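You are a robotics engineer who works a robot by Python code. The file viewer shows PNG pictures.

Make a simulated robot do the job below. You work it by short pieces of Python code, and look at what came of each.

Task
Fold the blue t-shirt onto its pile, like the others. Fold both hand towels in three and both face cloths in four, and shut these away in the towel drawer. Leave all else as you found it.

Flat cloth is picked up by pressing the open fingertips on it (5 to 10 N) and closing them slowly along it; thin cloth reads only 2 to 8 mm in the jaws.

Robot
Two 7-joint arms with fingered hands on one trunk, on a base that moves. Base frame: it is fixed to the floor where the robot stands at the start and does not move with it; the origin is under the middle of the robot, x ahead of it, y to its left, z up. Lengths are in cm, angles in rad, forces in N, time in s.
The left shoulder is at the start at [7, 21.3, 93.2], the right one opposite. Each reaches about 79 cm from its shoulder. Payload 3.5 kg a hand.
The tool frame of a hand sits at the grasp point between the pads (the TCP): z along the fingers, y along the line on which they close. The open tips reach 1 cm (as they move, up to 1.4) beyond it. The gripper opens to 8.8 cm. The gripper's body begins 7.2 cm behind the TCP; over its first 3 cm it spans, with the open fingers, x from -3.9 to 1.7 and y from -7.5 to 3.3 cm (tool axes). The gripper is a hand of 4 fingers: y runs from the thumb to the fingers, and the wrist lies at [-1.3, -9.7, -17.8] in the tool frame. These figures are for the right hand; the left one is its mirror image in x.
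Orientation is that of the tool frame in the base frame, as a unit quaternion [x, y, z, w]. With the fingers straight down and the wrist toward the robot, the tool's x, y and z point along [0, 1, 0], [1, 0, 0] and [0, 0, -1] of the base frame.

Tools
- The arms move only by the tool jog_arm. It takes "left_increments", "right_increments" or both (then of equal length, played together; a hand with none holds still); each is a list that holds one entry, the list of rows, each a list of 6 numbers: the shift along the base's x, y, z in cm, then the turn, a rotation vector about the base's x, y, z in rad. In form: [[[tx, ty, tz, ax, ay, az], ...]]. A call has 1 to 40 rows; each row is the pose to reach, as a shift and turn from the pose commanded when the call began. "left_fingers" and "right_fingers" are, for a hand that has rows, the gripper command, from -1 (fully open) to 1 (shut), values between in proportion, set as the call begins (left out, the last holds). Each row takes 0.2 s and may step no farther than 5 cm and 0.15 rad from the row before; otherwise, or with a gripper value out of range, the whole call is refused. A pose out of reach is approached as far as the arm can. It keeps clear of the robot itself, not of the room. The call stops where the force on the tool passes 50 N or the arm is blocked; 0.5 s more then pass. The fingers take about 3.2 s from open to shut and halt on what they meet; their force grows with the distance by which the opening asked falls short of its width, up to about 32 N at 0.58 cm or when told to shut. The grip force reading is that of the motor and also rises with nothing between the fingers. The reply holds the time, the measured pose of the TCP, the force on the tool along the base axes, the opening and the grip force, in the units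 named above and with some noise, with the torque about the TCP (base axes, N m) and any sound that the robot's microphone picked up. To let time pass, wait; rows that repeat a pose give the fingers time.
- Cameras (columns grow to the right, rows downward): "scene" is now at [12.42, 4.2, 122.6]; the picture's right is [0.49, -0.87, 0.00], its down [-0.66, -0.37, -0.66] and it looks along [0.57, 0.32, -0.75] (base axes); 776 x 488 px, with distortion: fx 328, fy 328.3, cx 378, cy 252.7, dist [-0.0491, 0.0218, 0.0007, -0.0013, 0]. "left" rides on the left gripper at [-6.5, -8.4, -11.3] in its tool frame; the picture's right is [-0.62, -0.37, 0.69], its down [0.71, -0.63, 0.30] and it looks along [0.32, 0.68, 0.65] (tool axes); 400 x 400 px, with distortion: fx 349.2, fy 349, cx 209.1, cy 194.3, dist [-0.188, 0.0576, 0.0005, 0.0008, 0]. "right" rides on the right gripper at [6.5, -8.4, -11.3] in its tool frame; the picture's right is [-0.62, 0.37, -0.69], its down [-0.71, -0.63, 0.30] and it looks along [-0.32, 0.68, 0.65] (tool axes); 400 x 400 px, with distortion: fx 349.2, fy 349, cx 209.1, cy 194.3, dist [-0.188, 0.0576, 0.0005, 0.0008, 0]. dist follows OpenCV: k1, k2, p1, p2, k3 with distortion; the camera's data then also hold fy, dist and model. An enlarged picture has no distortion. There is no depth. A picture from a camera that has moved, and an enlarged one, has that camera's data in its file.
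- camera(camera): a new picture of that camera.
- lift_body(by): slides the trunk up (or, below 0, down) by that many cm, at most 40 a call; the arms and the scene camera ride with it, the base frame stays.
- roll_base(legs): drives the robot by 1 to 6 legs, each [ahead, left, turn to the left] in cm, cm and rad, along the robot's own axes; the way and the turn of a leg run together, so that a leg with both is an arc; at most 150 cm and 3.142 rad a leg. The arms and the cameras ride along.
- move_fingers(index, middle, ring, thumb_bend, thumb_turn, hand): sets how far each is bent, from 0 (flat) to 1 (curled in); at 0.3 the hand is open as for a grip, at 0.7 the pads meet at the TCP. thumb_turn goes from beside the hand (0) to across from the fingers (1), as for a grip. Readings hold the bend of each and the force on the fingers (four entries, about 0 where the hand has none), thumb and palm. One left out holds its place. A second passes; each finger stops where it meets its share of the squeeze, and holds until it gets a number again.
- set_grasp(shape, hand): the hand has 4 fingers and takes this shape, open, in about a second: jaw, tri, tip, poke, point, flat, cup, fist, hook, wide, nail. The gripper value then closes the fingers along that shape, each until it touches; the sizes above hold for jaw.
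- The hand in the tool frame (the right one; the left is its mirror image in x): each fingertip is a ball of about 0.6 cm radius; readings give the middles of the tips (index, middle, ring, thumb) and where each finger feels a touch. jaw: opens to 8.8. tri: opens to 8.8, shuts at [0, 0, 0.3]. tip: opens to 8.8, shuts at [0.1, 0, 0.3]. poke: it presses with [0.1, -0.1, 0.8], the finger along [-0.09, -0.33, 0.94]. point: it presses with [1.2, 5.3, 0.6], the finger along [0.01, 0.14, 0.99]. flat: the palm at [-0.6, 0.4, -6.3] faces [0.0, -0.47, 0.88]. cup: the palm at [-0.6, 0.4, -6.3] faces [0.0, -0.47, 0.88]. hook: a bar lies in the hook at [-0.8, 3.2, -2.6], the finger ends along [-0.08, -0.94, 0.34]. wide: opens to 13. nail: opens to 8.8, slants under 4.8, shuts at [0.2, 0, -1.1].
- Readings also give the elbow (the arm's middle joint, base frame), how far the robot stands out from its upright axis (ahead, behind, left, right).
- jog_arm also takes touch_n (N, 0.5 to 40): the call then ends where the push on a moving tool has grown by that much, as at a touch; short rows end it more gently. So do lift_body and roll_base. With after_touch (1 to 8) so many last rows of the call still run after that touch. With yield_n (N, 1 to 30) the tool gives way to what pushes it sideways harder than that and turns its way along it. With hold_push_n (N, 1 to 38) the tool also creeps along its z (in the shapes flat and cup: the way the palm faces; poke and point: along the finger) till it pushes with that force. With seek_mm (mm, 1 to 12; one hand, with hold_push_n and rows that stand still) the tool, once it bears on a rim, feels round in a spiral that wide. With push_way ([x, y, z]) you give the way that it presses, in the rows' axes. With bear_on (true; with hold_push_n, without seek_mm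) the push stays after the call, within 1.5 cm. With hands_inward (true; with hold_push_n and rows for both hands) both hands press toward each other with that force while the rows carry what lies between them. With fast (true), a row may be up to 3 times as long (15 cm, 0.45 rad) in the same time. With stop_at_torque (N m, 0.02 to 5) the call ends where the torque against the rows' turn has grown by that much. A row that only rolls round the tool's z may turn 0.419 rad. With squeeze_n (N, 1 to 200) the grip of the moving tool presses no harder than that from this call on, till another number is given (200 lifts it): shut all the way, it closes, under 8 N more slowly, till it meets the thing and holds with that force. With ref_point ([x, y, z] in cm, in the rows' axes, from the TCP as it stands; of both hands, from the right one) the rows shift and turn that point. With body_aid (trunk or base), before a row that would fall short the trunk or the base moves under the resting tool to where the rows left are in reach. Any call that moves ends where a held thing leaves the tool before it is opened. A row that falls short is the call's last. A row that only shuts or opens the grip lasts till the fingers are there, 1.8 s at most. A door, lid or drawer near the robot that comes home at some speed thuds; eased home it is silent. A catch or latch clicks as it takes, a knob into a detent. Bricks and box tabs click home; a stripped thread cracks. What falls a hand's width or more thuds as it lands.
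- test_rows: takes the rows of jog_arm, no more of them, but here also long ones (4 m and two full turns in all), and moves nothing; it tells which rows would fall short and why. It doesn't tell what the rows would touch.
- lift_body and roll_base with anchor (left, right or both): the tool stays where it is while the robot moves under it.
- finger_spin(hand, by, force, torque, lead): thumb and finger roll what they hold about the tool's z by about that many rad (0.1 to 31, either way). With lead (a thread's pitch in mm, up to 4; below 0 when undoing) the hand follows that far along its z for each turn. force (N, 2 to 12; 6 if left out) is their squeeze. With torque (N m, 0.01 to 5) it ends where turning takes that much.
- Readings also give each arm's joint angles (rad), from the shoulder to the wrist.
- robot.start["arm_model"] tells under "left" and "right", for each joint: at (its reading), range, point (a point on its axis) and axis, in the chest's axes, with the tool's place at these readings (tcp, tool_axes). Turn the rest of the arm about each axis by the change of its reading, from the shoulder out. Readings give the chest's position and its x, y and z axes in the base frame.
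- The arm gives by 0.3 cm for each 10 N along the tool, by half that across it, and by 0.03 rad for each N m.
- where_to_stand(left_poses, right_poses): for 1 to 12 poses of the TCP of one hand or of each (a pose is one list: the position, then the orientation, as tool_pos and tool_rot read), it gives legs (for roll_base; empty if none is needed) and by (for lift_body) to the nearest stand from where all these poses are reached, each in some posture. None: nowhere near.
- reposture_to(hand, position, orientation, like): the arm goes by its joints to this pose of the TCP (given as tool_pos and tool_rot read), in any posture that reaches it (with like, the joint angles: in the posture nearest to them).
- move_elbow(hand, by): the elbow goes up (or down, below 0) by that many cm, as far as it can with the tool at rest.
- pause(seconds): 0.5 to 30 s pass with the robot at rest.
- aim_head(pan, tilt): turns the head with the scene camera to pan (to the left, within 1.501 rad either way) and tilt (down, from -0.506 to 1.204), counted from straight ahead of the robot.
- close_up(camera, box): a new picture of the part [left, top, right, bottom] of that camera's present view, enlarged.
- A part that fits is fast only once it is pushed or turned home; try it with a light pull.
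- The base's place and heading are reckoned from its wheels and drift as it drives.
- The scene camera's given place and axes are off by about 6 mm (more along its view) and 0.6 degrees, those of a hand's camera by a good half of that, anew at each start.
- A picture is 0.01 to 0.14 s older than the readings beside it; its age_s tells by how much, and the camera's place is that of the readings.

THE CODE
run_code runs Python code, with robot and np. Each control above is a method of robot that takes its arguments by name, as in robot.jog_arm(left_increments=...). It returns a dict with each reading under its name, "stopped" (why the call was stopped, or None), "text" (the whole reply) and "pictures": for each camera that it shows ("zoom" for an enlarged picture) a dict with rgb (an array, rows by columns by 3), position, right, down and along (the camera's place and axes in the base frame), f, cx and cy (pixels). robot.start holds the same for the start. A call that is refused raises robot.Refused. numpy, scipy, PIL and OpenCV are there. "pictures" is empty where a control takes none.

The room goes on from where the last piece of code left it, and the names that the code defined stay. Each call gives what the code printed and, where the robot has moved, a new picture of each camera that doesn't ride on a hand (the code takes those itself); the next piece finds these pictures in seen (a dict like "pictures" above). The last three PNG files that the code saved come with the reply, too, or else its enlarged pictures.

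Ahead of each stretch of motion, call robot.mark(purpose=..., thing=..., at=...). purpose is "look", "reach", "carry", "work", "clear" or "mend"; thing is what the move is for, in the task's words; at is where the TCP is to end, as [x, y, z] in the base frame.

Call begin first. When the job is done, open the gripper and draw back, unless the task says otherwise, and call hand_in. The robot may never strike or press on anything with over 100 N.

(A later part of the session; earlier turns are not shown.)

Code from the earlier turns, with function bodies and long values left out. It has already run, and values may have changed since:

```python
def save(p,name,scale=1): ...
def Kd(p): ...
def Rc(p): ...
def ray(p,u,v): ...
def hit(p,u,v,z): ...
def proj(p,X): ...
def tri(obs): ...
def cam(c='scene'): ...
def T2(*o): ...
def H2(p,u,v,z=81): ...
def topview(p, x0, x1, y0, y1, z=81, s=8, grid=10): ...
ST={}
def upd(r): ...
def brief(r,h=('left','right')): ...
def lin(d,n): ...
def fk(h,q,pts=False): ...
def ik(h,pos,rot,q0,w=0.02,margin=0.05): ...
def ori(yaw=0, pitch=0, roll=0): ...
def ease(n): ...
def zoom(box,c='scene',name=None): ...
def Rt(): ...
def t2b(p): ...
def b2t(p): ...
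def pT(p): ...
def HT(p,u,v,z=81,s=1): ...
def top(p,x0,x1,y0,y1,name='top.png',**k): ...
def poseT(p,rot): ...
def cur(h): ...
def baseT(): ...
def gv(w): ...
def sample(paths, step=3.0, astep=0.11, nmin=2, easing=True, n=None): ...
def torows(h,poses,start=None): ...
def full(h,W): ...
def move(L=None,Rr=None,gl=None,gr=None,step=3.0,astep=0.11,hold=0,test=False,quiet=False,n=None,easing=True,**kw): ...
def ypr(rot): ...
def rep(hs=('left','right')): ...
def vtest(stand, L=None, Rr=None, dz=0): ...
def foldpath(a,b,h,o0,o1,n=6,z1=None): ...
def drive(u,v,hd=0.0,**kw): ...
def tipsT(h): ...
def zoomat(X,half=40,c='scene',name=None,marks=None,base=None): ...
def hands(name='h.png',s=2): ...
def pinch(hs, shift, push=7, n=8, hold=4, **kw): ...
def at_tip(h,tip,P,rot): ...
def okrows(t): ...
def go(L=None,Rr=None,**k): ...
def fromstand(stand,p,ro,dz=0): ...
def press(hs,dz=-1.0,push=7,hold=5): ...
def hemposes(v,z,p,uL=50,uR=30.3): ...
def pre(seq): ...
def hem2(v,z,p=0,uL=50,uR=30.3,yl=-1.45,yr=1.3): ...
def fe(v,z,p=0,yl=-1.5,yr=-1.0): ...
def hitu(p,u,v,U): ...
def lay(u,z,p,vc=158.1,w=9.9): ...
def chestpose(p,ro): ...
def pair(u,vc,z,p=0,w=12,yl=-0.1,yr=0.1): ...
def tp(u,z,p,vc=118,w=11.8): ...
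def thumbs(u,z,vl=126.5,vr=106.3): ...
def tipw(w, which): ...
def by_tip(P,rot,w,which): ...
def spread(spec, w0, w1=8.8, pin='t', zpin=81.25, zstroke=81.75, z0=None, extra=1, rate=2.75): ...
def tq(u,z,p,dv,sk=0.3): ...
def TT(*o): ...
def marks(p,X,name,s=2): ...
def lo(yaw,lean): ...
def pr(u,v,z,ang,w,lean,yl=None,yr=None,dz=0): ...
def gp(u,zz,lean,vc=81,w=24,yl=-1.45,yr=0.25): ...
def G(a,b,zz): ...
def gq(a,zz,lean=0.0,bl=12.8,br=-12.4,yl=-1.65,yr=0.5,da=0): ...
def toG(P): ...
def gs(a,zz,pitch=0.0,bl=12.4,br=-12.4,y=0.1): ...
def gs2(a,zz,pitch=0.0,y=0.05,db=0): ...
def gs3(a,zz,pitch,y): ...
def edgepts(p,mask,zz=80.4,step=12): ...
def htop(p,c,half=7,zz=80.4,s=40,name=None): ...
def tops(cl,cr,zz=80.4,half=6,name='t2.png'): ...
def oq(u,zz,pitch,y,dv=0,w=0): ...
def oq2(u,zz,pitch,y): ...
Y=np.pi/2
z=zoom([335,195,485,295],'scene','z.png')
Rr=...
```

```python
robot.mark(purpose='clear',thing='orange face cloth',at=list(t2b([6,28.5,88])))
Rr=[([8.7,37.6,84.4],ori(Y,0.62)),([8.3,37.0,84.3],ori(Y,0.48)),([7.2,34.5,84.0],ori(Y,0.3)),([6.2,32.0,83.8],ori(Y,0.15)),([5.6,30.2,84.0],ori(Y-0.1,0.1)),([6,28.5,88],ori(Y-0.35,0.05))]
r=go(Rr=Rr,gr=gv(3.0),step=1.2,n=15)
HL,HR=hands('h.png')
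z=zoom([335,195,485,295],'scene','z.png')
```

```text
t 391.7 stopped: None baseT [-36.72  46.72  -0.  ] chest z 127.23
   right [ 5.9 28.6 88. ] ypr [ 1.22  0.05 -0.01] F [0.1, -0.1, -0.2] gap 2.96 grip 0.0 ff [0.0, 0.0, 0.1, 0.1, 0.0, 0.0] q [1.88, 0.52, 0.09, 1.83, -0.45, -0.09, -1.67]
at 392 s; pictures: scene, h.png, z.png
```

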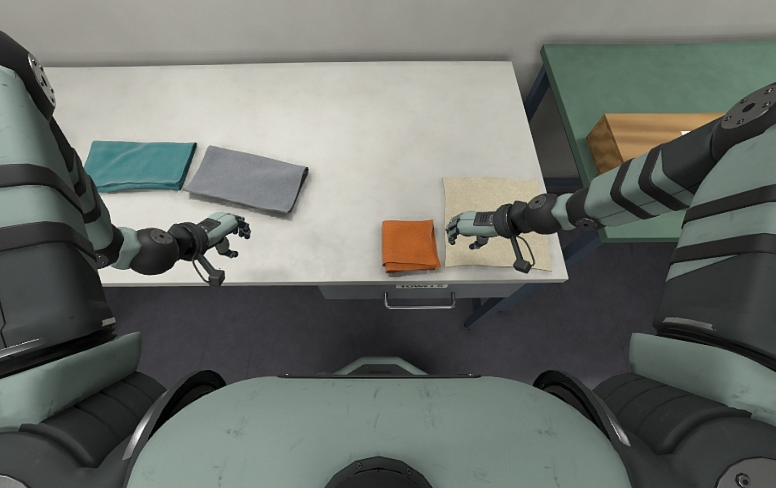

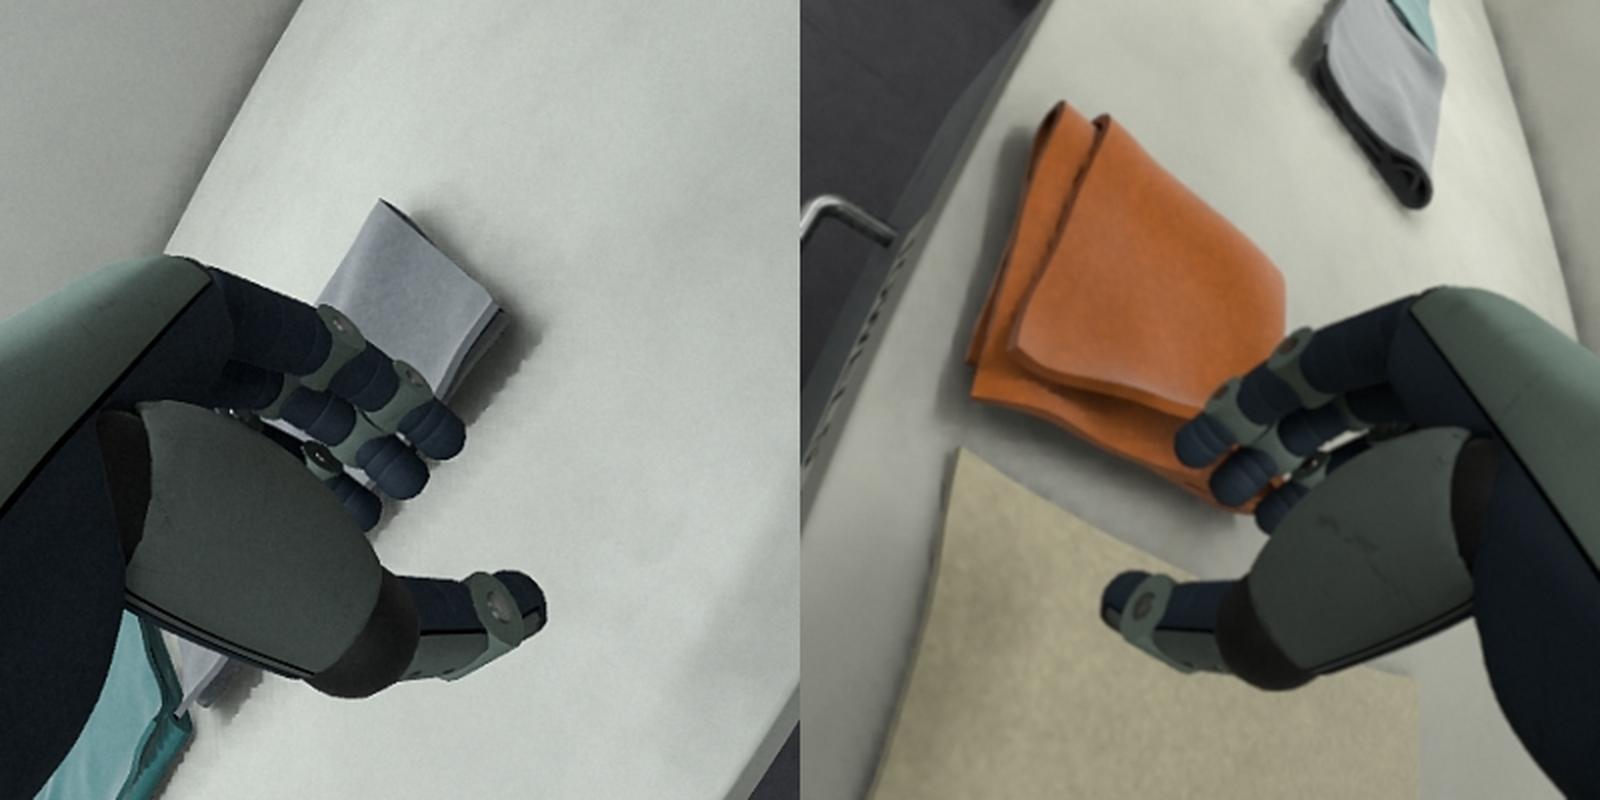

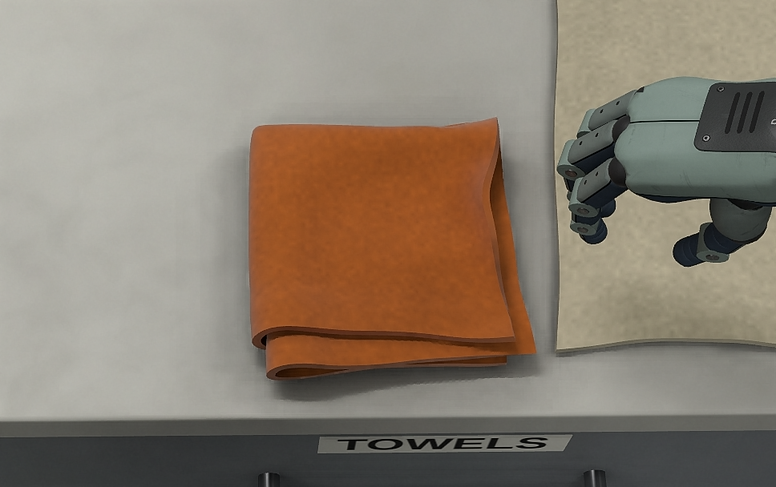

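```python
robot.mark(purpose='reach',thing='cream face cloth, far corners',at=list(t2b([28,27.3,84.2])))
L=[([16,65,91],ori(-0.2,0.0)),([26.5,57.4,87.5],ori(-0.05,-0.05))]
Rr=[([15,31,89.5],ori(0.6,0.0)),([26.5,35.9,87.5],ori(0.05,-0.05))]
r=go(L,Rr,gl=gv(2.5),gr=gv(2.5),step=3.2,astep=0.13)
r=drive(-36.0,16.6,0.0)
S=cam('scene')
HL,HR=hands('h.png')
tops(cur('left')[0][:2],cur('right')[0][:2])
```

```text
t 395.2 stopped: None baseT [-36.72  46.72  -0.  ] chest z 127.23
   left [26.6 57.4 87.4] ypr [-0.06 -0.05 -0.  ] F [0.1, -0.1, 0.2] gap 2.42 grip 0.0 ff [0.1, 0.0, 0.0, 0.1, 0.0, 0.0] q [1.73, -0.21, -0.0, 1.15, 0.06, 0.02, 0.15]
   right [26.5 35.9 87.5] ypr [ 0.05 -0.05  0.01] F [-0.1, 0.0, -0.1] gap 2.56 grip 0.1 ff [0.1, 0.1, 0.0, 0.0, 0.1, 0.0] q [1.66, 0.07, 0.54, 1.12, 0.4, 0.1, -0.33]
t 397.9 stopped: None baseT [-36.11  16.21   0.  ] chest z 127.24
   left [27.2 27.2 87.5] ypr [-0.05 -0.05  0.  ] F [-0.1, 0.0, 0.2] gap 2.42 grip 0.0 ff [0.0, 0.0, 0.1, 0.0, 0.0, 0.1] q [1.73, -0.22, -0.0, 1.15, 0.06, 0.02, 0.15]
   right [27.3  5.6 87.5] ypr [ 0.05 -0.05  0.01] F [0.0, 0.1, 0.0] gap 2.56 grip 0.0 ff [0.0, 0.1, 0.0, 0.0, 0.1, 0.0] q [1.66, 0.07, 0.54, 1.12, 0.4, 0.1, -0.33]
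at 398 s; pictures: scene, h.png, t2.png
```

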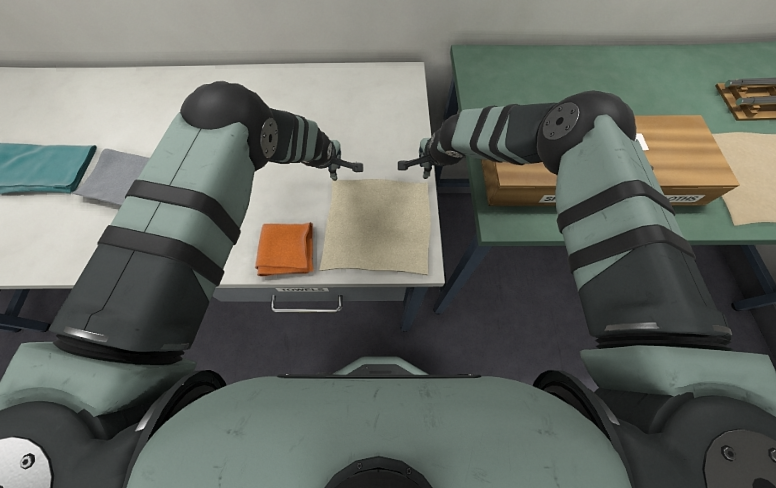

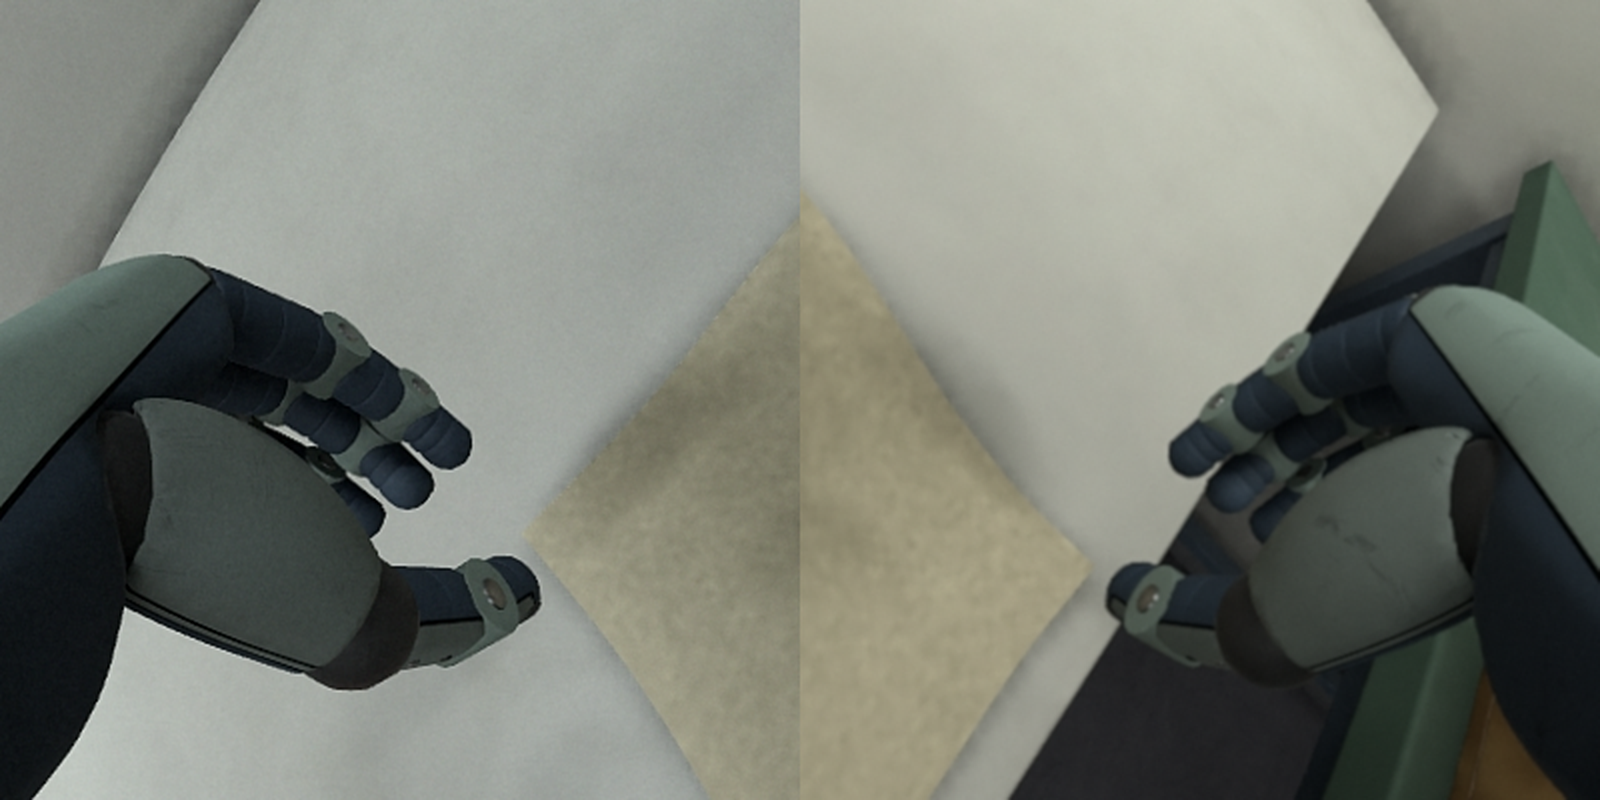

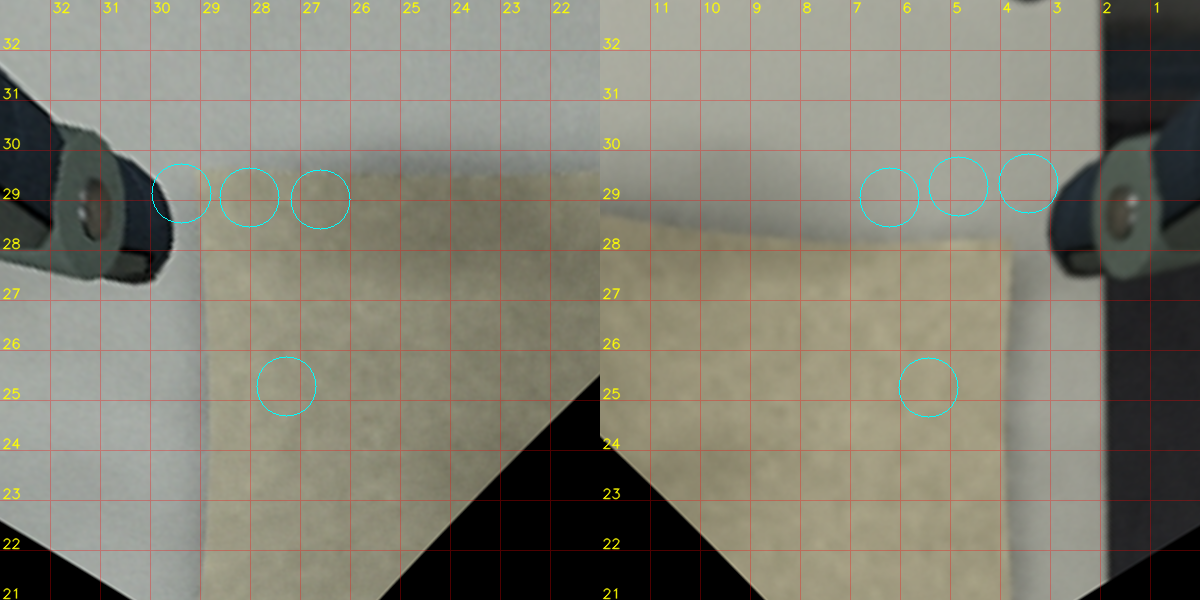

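```python
r=go([([28.6,26.7,82.1],ori(0.0,-0.07))],[([27.4,6.0,82.1],ori(0.0,-0.07))],step=1.8)
HL,HR=hands('h.png')
tops(cur('left')[0][:2],cur('right')[0][:2])
z=zoom([300,160,460,290],'scene','z.png')
```

```text
t 399.7 stopped: None baseT [-36.11  16.2    0.  ] chest z 127.22
   left [28.6 26.7 82.2] ypr [ 0.   -0.07  0.  ] F [-0.2, -0.3, 0.2] gap 2.42 grip 0.1 ff [0.0, 0.0, 0.1, 0.0, 0.0, 0.0] q [1.48, -0.22, -0.02, 0.8, 0.12, -0.12, 0.17]
   right [27.4  6.1 82.1] ypr [-0.   -0.07  0.  ] F [0.2, 0.0, 0.1] gap 2.56 grip 0.1 ff [0.0, 0.0, 0.1, 0.0, 0.0, 0.0] q [1.47, -0.01, 0.52, 0.88, 0.4, 0.06, -0.31]
at 400 s; pictures: scene, h.png, t2.png, z.png
```

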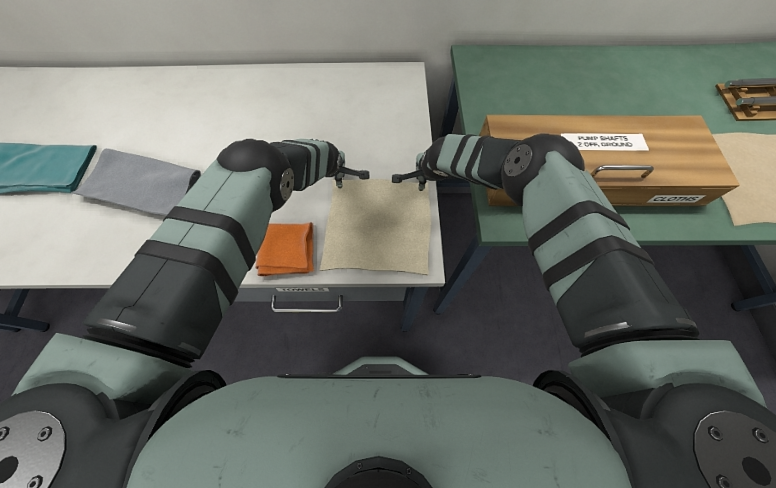

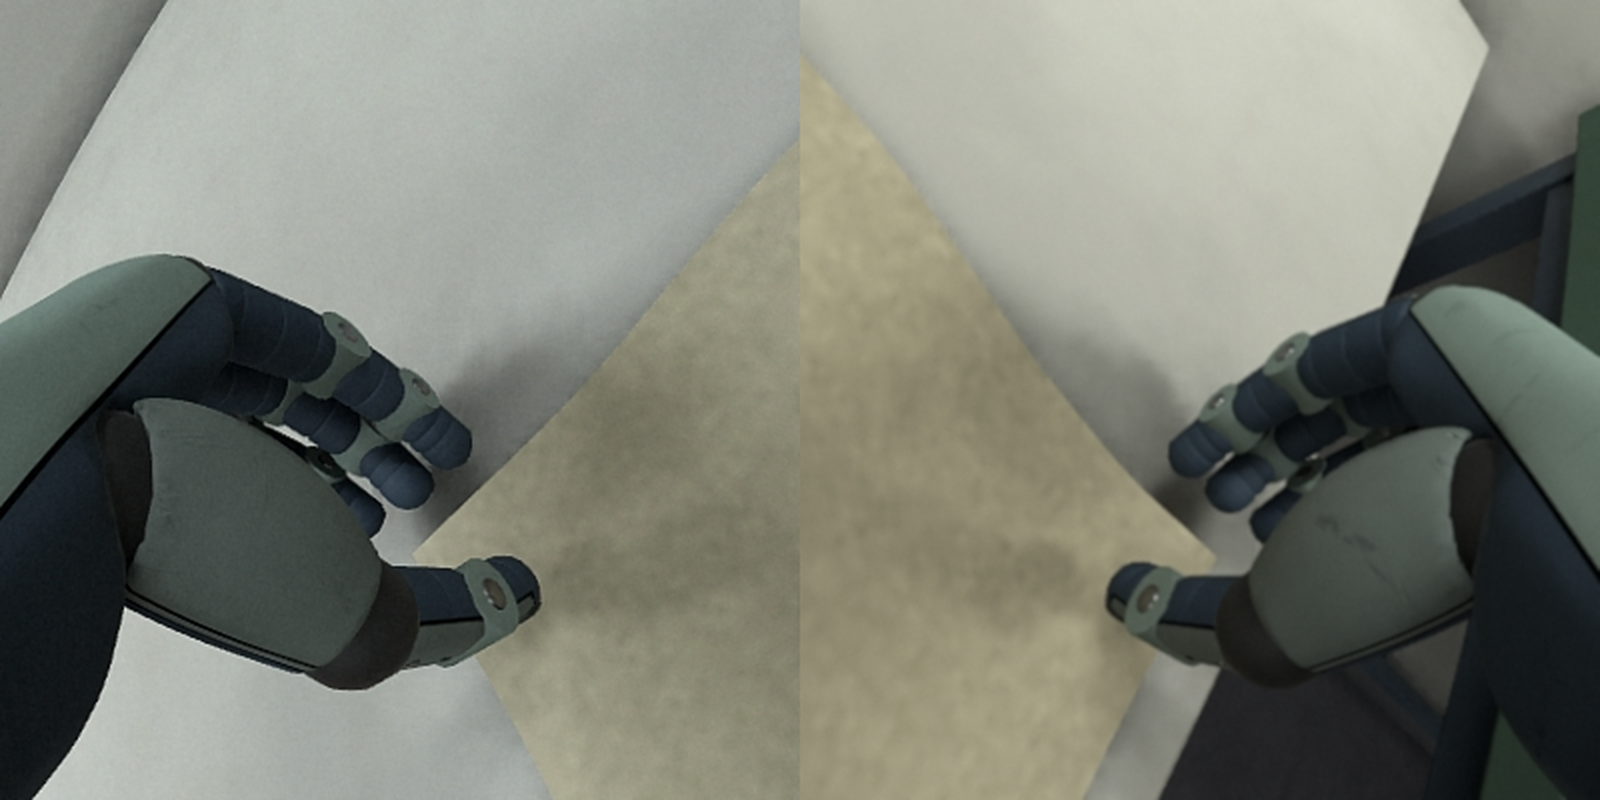

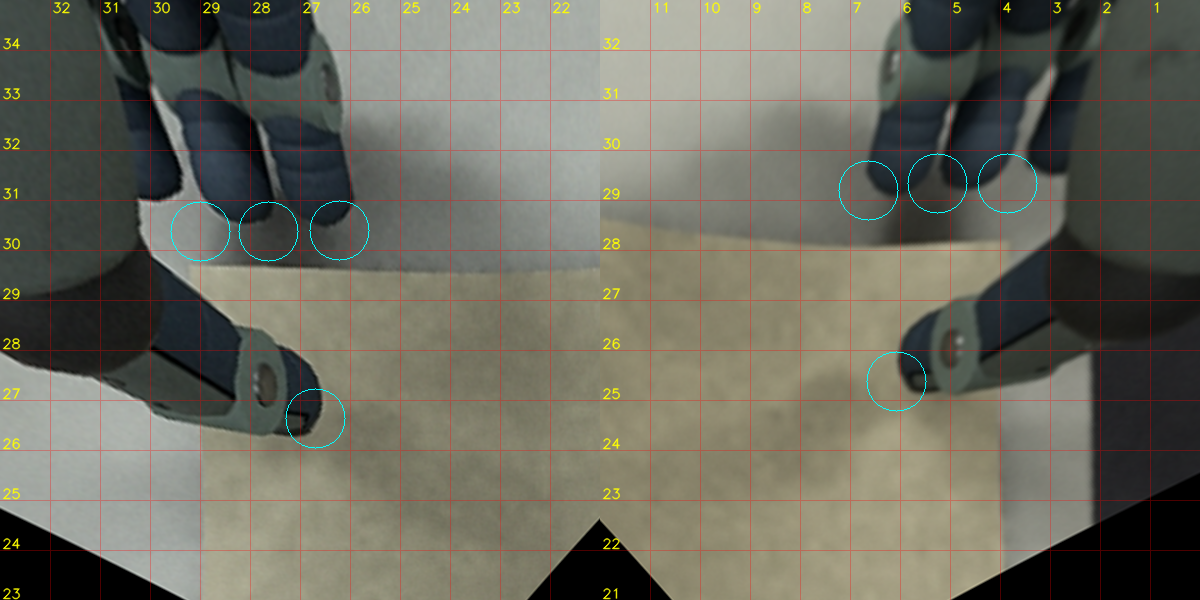

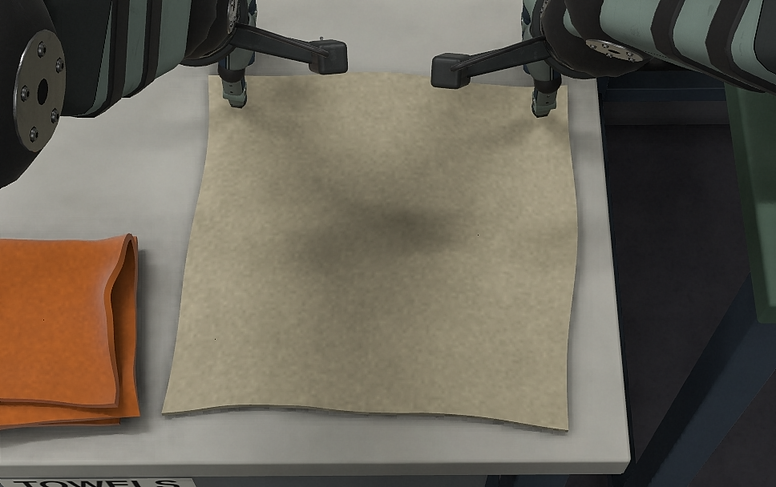

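```python
print('far',[HT(z,*p,80.5).tolist() for p in [(208,75),(390,72),(568,85)]],'near',[HT(z,*p,80.3).tolist() for p in [(163,414),(260,407),(390,414),(470,417),(567,431)]])
press(['left','right'],dz=-0.7,push=7,hold=4)
print(tipsT('left').round(1),tipsT('right').round(1))
pinch(['left','right'],{'left':(-0.5,0),'right':(-0.7,0)},push=6.5,n=5,hold=5,squeeze_n=16)
print(ST['left_fingertips'],ST['right_fingertips'])
HL,HR=hands('h.png')
z=zoom([300,160,460,290],'scene','z.png')
```

```text
far [[30.3, 29.2, 80.5], [30.6, 15.9, 80.5], [29.5, 2.9, 80.5]] near [[3.8, 30.6, 80.3], [4.3, 24.3, 80.3], [3.8, 15.9, 80.3], [3.6, 10.7, 80.3], [2.7, 4.5, 80.3]]
t 401.2 stopped: None baseT [-36.11  16.2    0.  ] chest z 127.23
   left [28.6 26.7 81.2] ypr [ 0.   -0.06  0.  ] F [0.6, -0.3, 6.8] gap 2.59 grip 0.2 ff [2.5, 1.7, 0.0, 0.0, 0.0, 0.0] q [1.42, -0.22, -0.03, 0.72, 0.12, -0.13, 0.16]
   right [27.4  6.2 81. ] ypr [-0.   -0.06  0.  ] F [-1.6, -0.5, 8.9] gap 2.37 grip 0.1 ff [3.0, 0.0, 0.1, 0.0, 0.1, 0.0] q [1.42, -0.03, 0.51, 0.8, 0.38, 0.04, -0.32]
  >> left_mean force: [0.56, -0.18, 6.81]
  >> left_touch: [[-0.77, 1.91, 0.85], [0.55, 1.74, 0.94], -, -]
  >> right_mean force: [-0.7, -0.16, 6.65]
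  >> right_touch: [[0.82, 1.8, 1.02], -, -, -]
[[30.4 26.2 80.8]
 [30.4 27.6 80.7]
 [30.4 29.  81. ]
 [26.8 26.7 81.1]] [[29.2  6.7 80.6]
 [29.3  5.3 80.6]
 [29.3  3.9 80.8]
 [25.4  6.1 80.8]]
t 403.4 stopped: None baseT [-36.11  16.2    0.  ] chest z 127.22
   left [28.1 26.6 81.3] ypr [ 0.   -0.07  0.  ] F [-0.3, -1.2, 6.4] gap 0.0 grip 16.8 ff [0.0, 0.0, 0.1, 0.1, 0.0, 0.1] q [1.45, -0.22, -0.02, 0.77, 0.12, -0.11, 0.17]
   right [26.7  6.1 81.1] ypr [-0.   -0.06  0.  ] F [0.0, 0.4, 6.6] gap 0.0 grip 16.0 ff [0.0, 0.0, 0.0, 0.1, 0.0, 0.1] q [1.44, -0.01, 0.51, 0.87, 0.39, 0.08, -0.31]
  >> left_mean force: [0.05, -1.08, 6.63]
  >> right_mean force: [0.86, 0.8, 6.47]
[[-0.4, 0.61, 0.43], [0.86, 0.35, 0.42], [2.31, -0.1, 0.05], [0.06, -0.75, 0.22]] [[0.6, 0.25, 0.39], [-0.87, 0.35, 0.41], [-2.28, -0.2, -0.04], [0.04, -0.97, 0.23]]
at 403 s; pictures: scene, h.png, z.png
```

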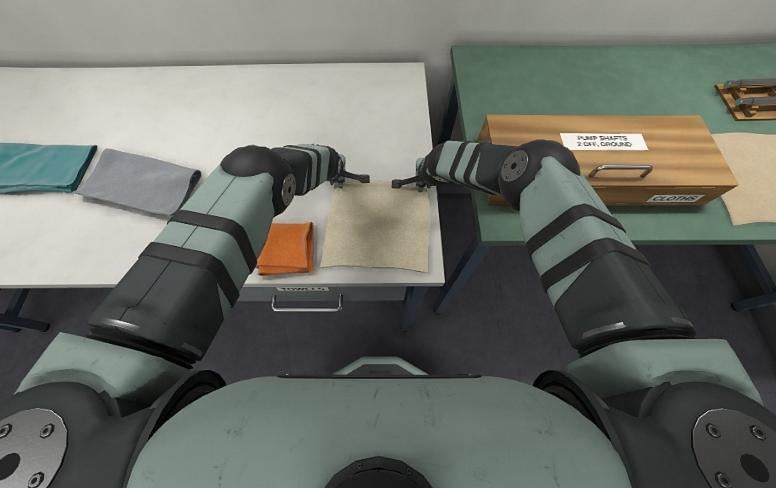

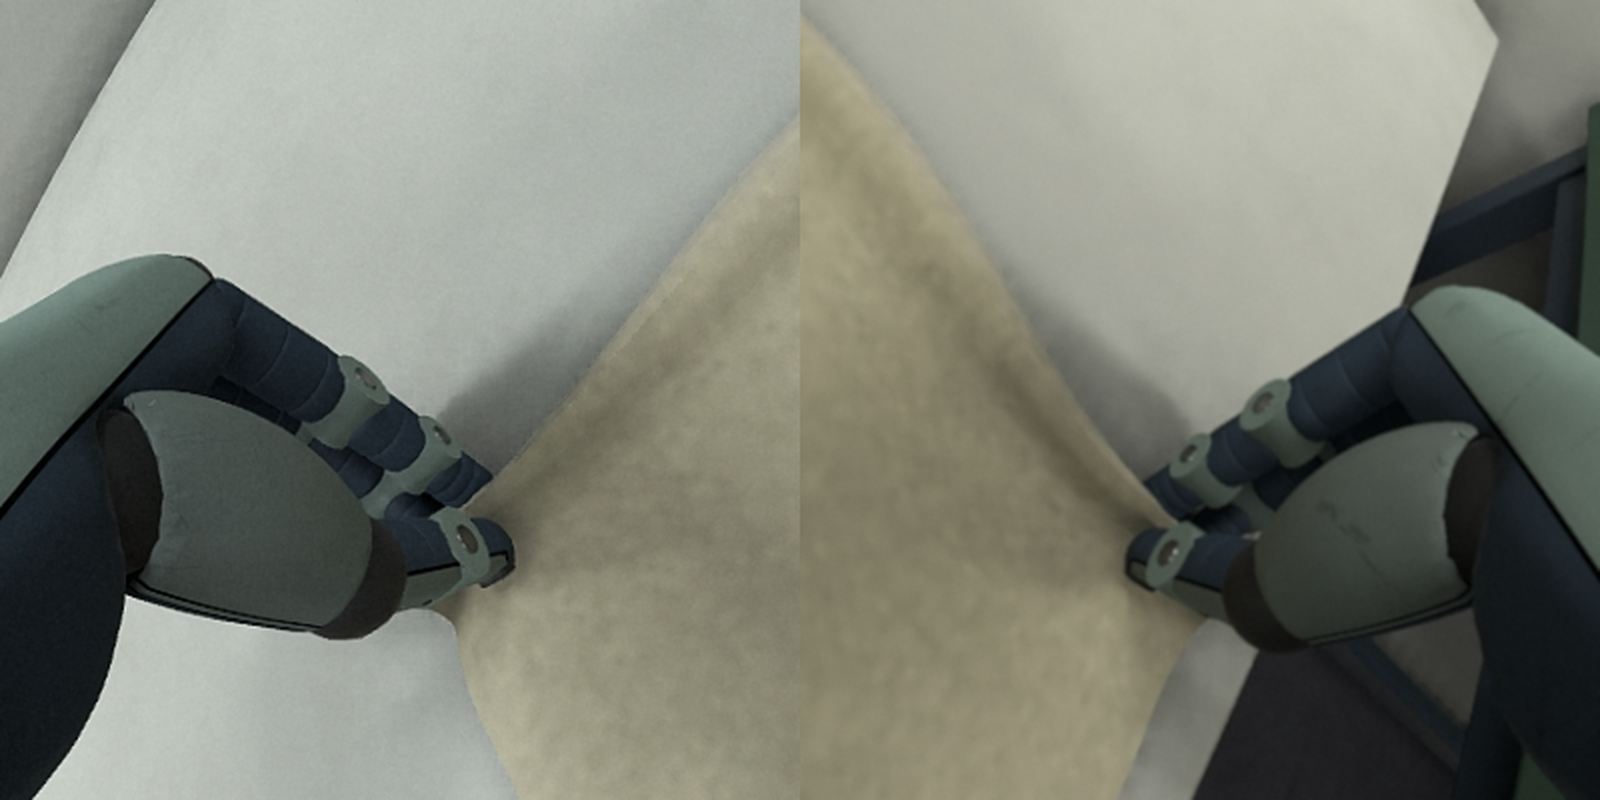

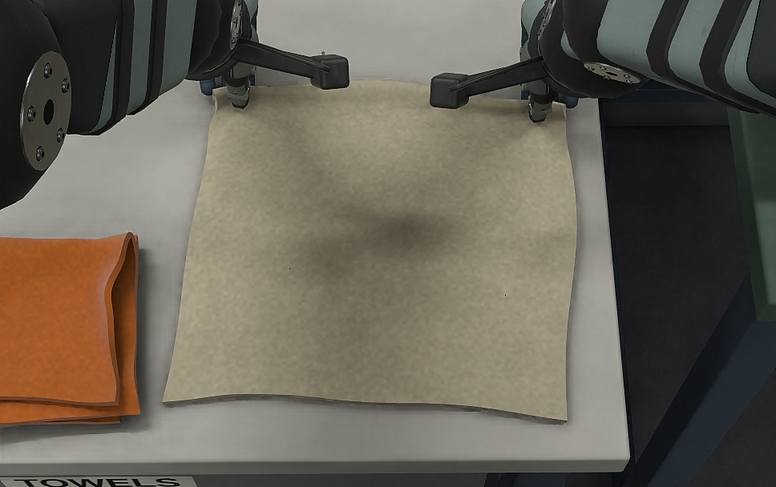

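```python
def cq(u,zz,pitch,y,dv=0,w=0,du=-1.3): return ([u,26.6+dv+w,zz],ori(-y,pitch)),([u+du,6.1+dv-w,zz],ori(y,pitch))
seq=[cq(27,84.2,-0.05,0.01),cq(24,88,0.0,0.03,0.2),cq(19.5,90.3,0.08,0.06,0.6),cq(15,90.3,0.17,0.1,0.95,0.1,-1.1),cq(11,88,0.27,0.13,1.3,0.2,-1.0),cq(8.8,85,0.36,0.15,1.5,0.3,-0.9),cq(7.8,83.3,0.42,0.15,1.55,0.42,-0.8)]
L,Rr=pre(seq)
robot.mark(purpose='work',thing='cream face cloth, first fold',at=list(t2b(L[-1][0])))
r=go(L,Rr,step=1.9)
print(ST['left_fingertips'],ST['right_fingertips'])
HL,HR=hands('h.png')
z=zoom([305,200,455,300],'scene','z.png')
```

```text
t 407.5 stopped: None baseT [-36.11  16.2    0.  ] chest z 127.27
   left [ 7.5 28.6 83. ] ypr [-0.15  0.42 -0.  ] F [0.0, -2.9, -0.3] gap 0.0 grip 16.1 ff [0.0, 0.0, 0.1, 0.1, 0.0, 0.0] q [1.53, -0.12, 0.17, 1.92, 0.37, 1.44, 0.2]
   right [ 6.8  7.3 82.9] ypr [ 0.15  0.41 -0.  ] F [0.1, 2.7, 0.4] gap 0.0 grip 15.8 ff [0.1, 0.0, 0.0, 0.1, 0.0, 0.0] q [1.49, -0.02, 0.34, 1.91, 0.37, 1.46, -0.01]
[[-0.4, 0.61, 0.43], [0.9, 0.35, 0.36], [2.35, -0.13, 0.05], [-0.05, -0.85, 0.27]] [[0.63, 0.42, 0.39], [-0.87, 0.35, 0.41], [-2.28, -0.2, -0.04], [0.14, -0.88, 0.2]]
at 407 s; pictures: scene, h.png, z.png
```

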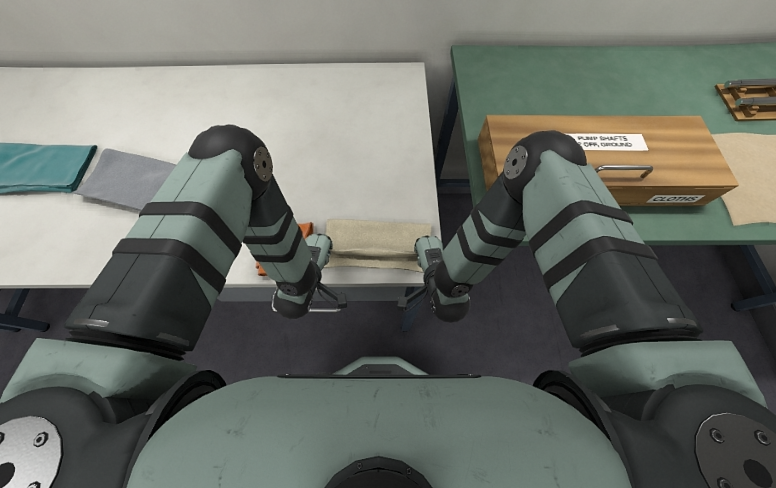

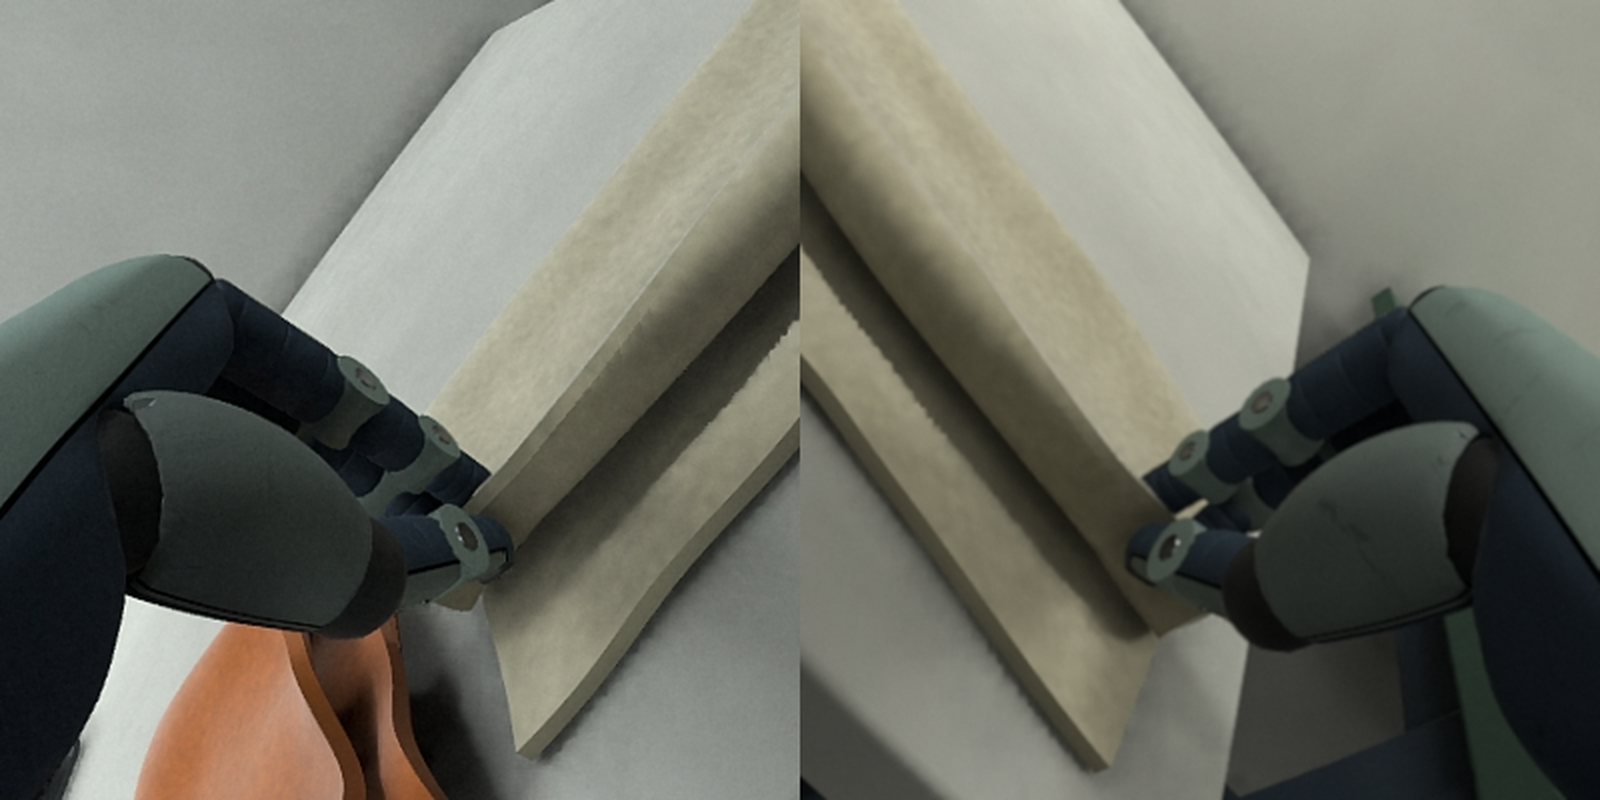

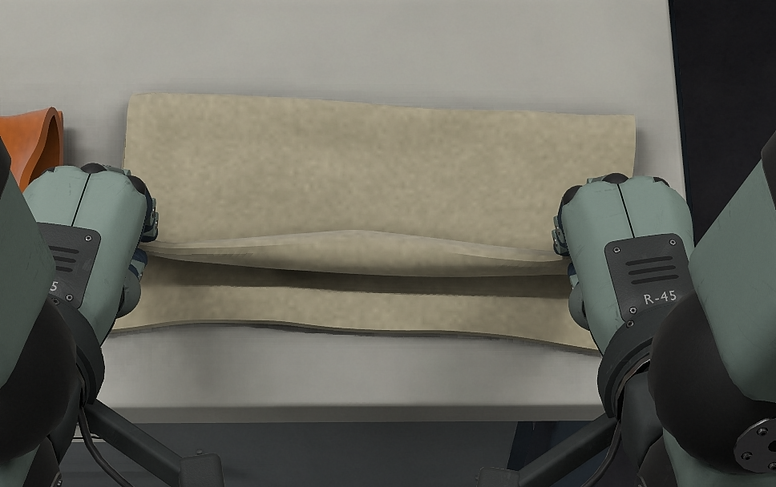

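```python
def cq2(u,zz,pitch,y): return ([u,28.6,zz],ori(-y,pitch)),([u-0.8,7.3,zz],ori(y,pitch))
seq=[cq2(7.0,83.2,0.38,0.17),cq2(4.9,83.0,0.28,0.22),cq2(2.4,83.0,0.18,0.3),cq2(1.5,84.5,0.12,0.36),cq2(3,89,0.05,0.5)]
L,Rr=pre(seq)
robot.mark(purpose='clear',thing='cream face cloth',at=list(t2b(L[-1][0])))
r=go(L,Rr,gl=gv(3.0),gr=gv(3.0),step=1.2,n=12)
HL,HR=hands('h.png')
z=zoom([305,200,455,300],'scene','z.png')
```

```text
t 411.2 stopped: None baseT [-36.11  16.2    0.  ] chest z 127.2
   left [ 3.2 28.6 88.9] ypr [-0.5   0.05  0.  ] F [0.0, 0.0, -0.1] gap 3.07 grip 0.0 ff [0.1, 0.2, 0.0, 0.1, 0.1, 0.0] q [1.88, -0.34, -0.28, 2.19, -0.78, 0.92, -0.62]
   right [ 2.2  7.1 89. ] ypr [ 0.5   0.05 -0.  ] F [0.2, 0.1, -0.1] gap 2.86 grip 0.0 ff [0.0, 0.1, 0.0, 0.0, 0.0, 0.1] q [1.94, -0.35, -0.09, 2.22, -0.51, 0.95, -0.44]
at 411 s; pictures: scene, h.png, z.png
```

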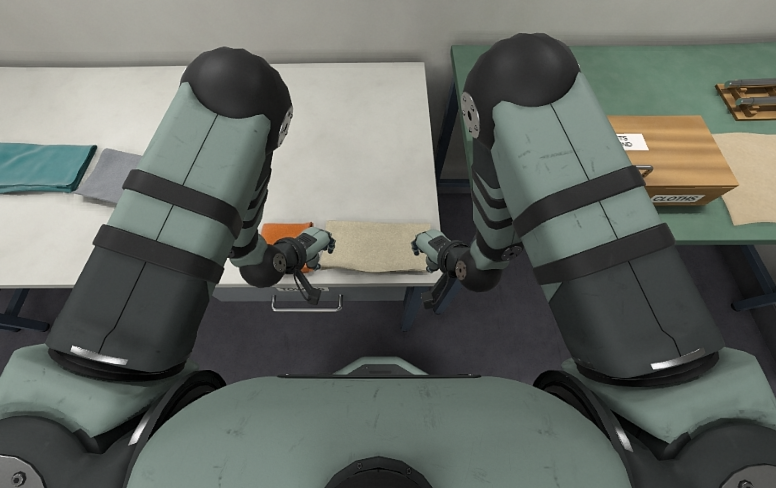

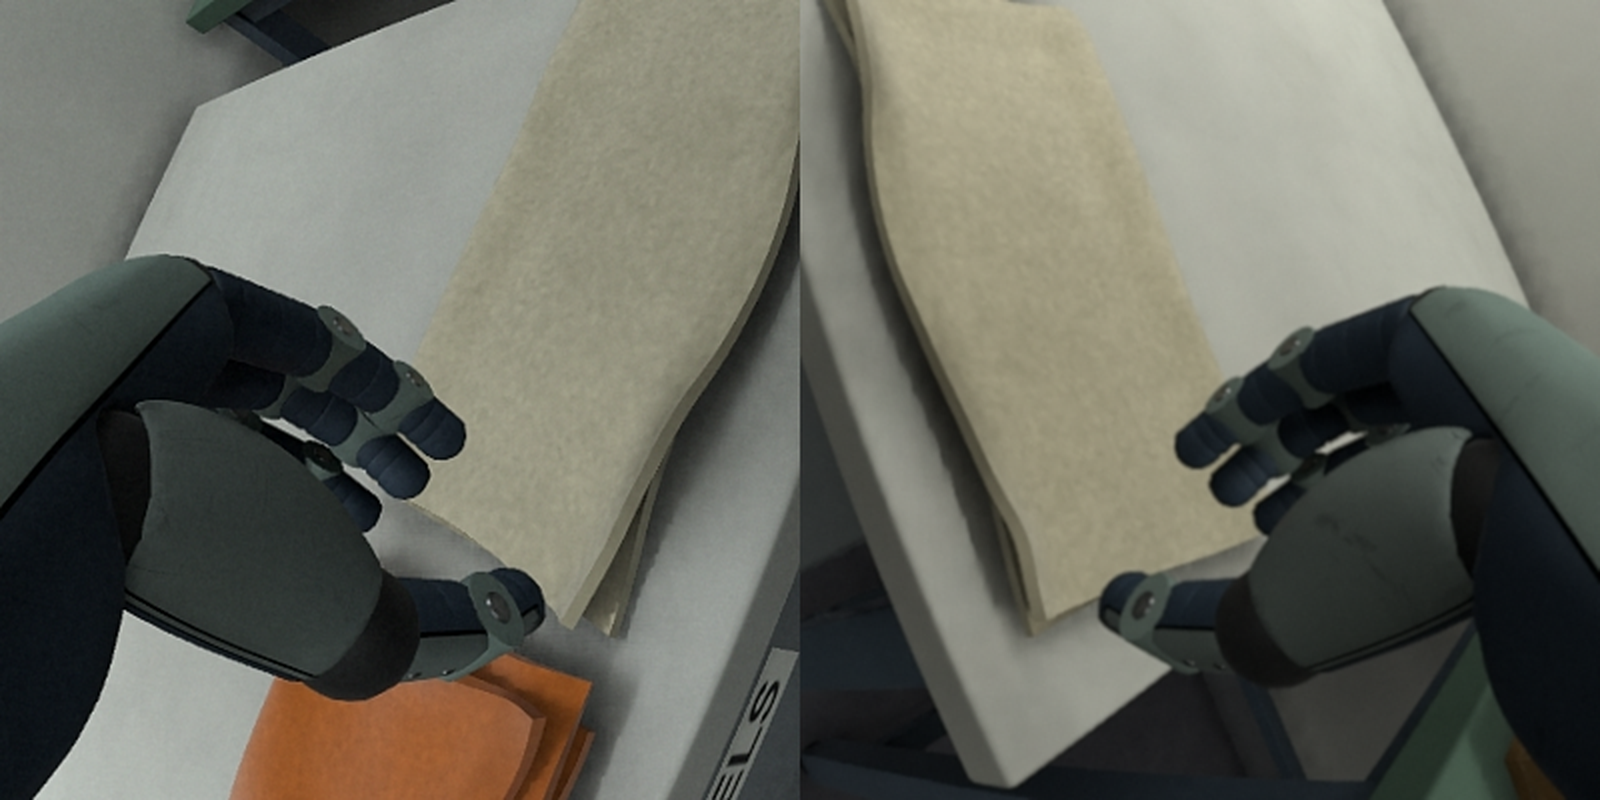

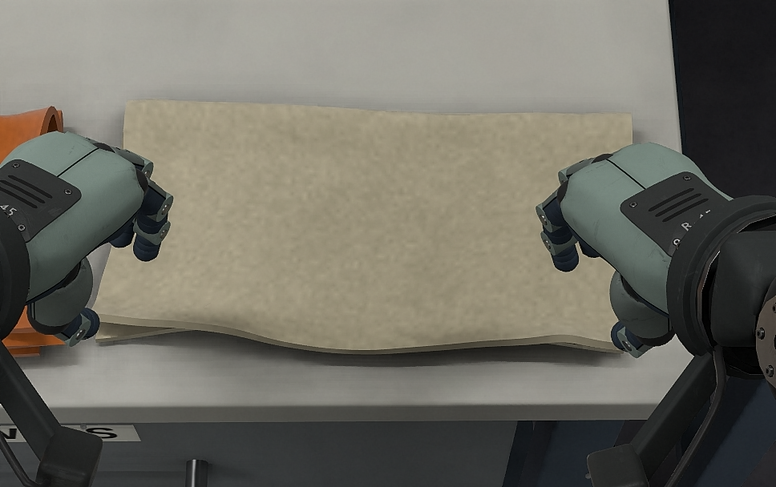

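```python
print('R top',[HT(HR,*p,81.1,2).tolist() for p in [(243,618),(300,595),(400,562),(450,538)]],'low',HT(HR,233,635,80.1,2))
print('L top',[HT(HL,*p,81.1,2).tolist() for p in [(565,622),(500,568),(420,507)]],'low',HT(HL,612,637,80.1,2))
print('scene',[HT(z,*p,81).tolist() for p in [(127,101),(100,317),(631,114),(633,160),(618,345),(390,350),(390,112)]], 'table edge',HT(z,680,200,80),HT(z,400,405,80))
robot.mark(purpose='reach',thing='cream face cloth, right end',at=list(t2b([8.9,5.3,81.4])))
Rr=[([1,-3,91],ori(0.45,0.05)),([1,-12.5,93],ori(0.4,0.05))]
L=[([6.5,17,89],ori(-1.05,0)),([9.0,5.6,84.8],ori(-Y,-0.16))]
r=go(L,Rr,gl=gv(3.6),step=3.0,astep=0.13)
HL,HR=hands('h.png')
print(tipsT('left').round(1))
tops(cur('left')[0][:2],None,zz=80.6,half=8)
```

```text
R top [[2.7, 5.4, 81.1], [5.0, 5.1, 81.1], [9.8, 4.3, 81.1], [13.0, 4.0, 81.1]] low [ 2.7  4.9 80.1]
L top [[4.6, 30.9, 81.1], [7.8, 30.4, 81.1], [12.8, 29.9, 81.1]] low [ 3.4 30.8 80.1]
scene [[17.0, 29.8, 81.0], [4.8, 30.3, 81.0], [16.4, 3.3, 81.0], [13.6, 3.3, 81.0], [3.4, 4.7, 81.0], [3.1, 15.9, 81.0], [16.4, 15.9, 81.0]] table edge [11.8  0.9 80. ] [ 0.6 15.4 80. ]
t 414.0 stopped: None baseT [-36.11  16.2    0.  ] chest z 127.05
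   left [ 9.   5.6 84.8] ypr [-1.57 -0.16  0.  ] F [-0.2, -0.3, -0.1] gap 3.54 grip 0.0 ff [0.0, 0.0, 0.0, 0.0, 0.0, 0.0] q [1.65, -0.3, 0.48, 1.2, -0.01, -0.3, -1.27]
   right [  1.  -12.5  93. ] ypr [0.4  0.05 0.  ] F [-0.1, -0.1, -0.3] gap 2.86 grip 0.0 ff [0.0, 0.1, 0.0, 0.0, 0.1, 0.0] q [2.0, 0.34, -0.6, 2.27, -1.11, 0.51, -1.32]
[[ 8.5  3.2 84.1]
 [ 9.9  3.3 84.1]
 [11.3  3.3 84.4]
 [ 8.9  8.1 85.1]]
at 414 s; pictures: scene, h.png, t2.png
```

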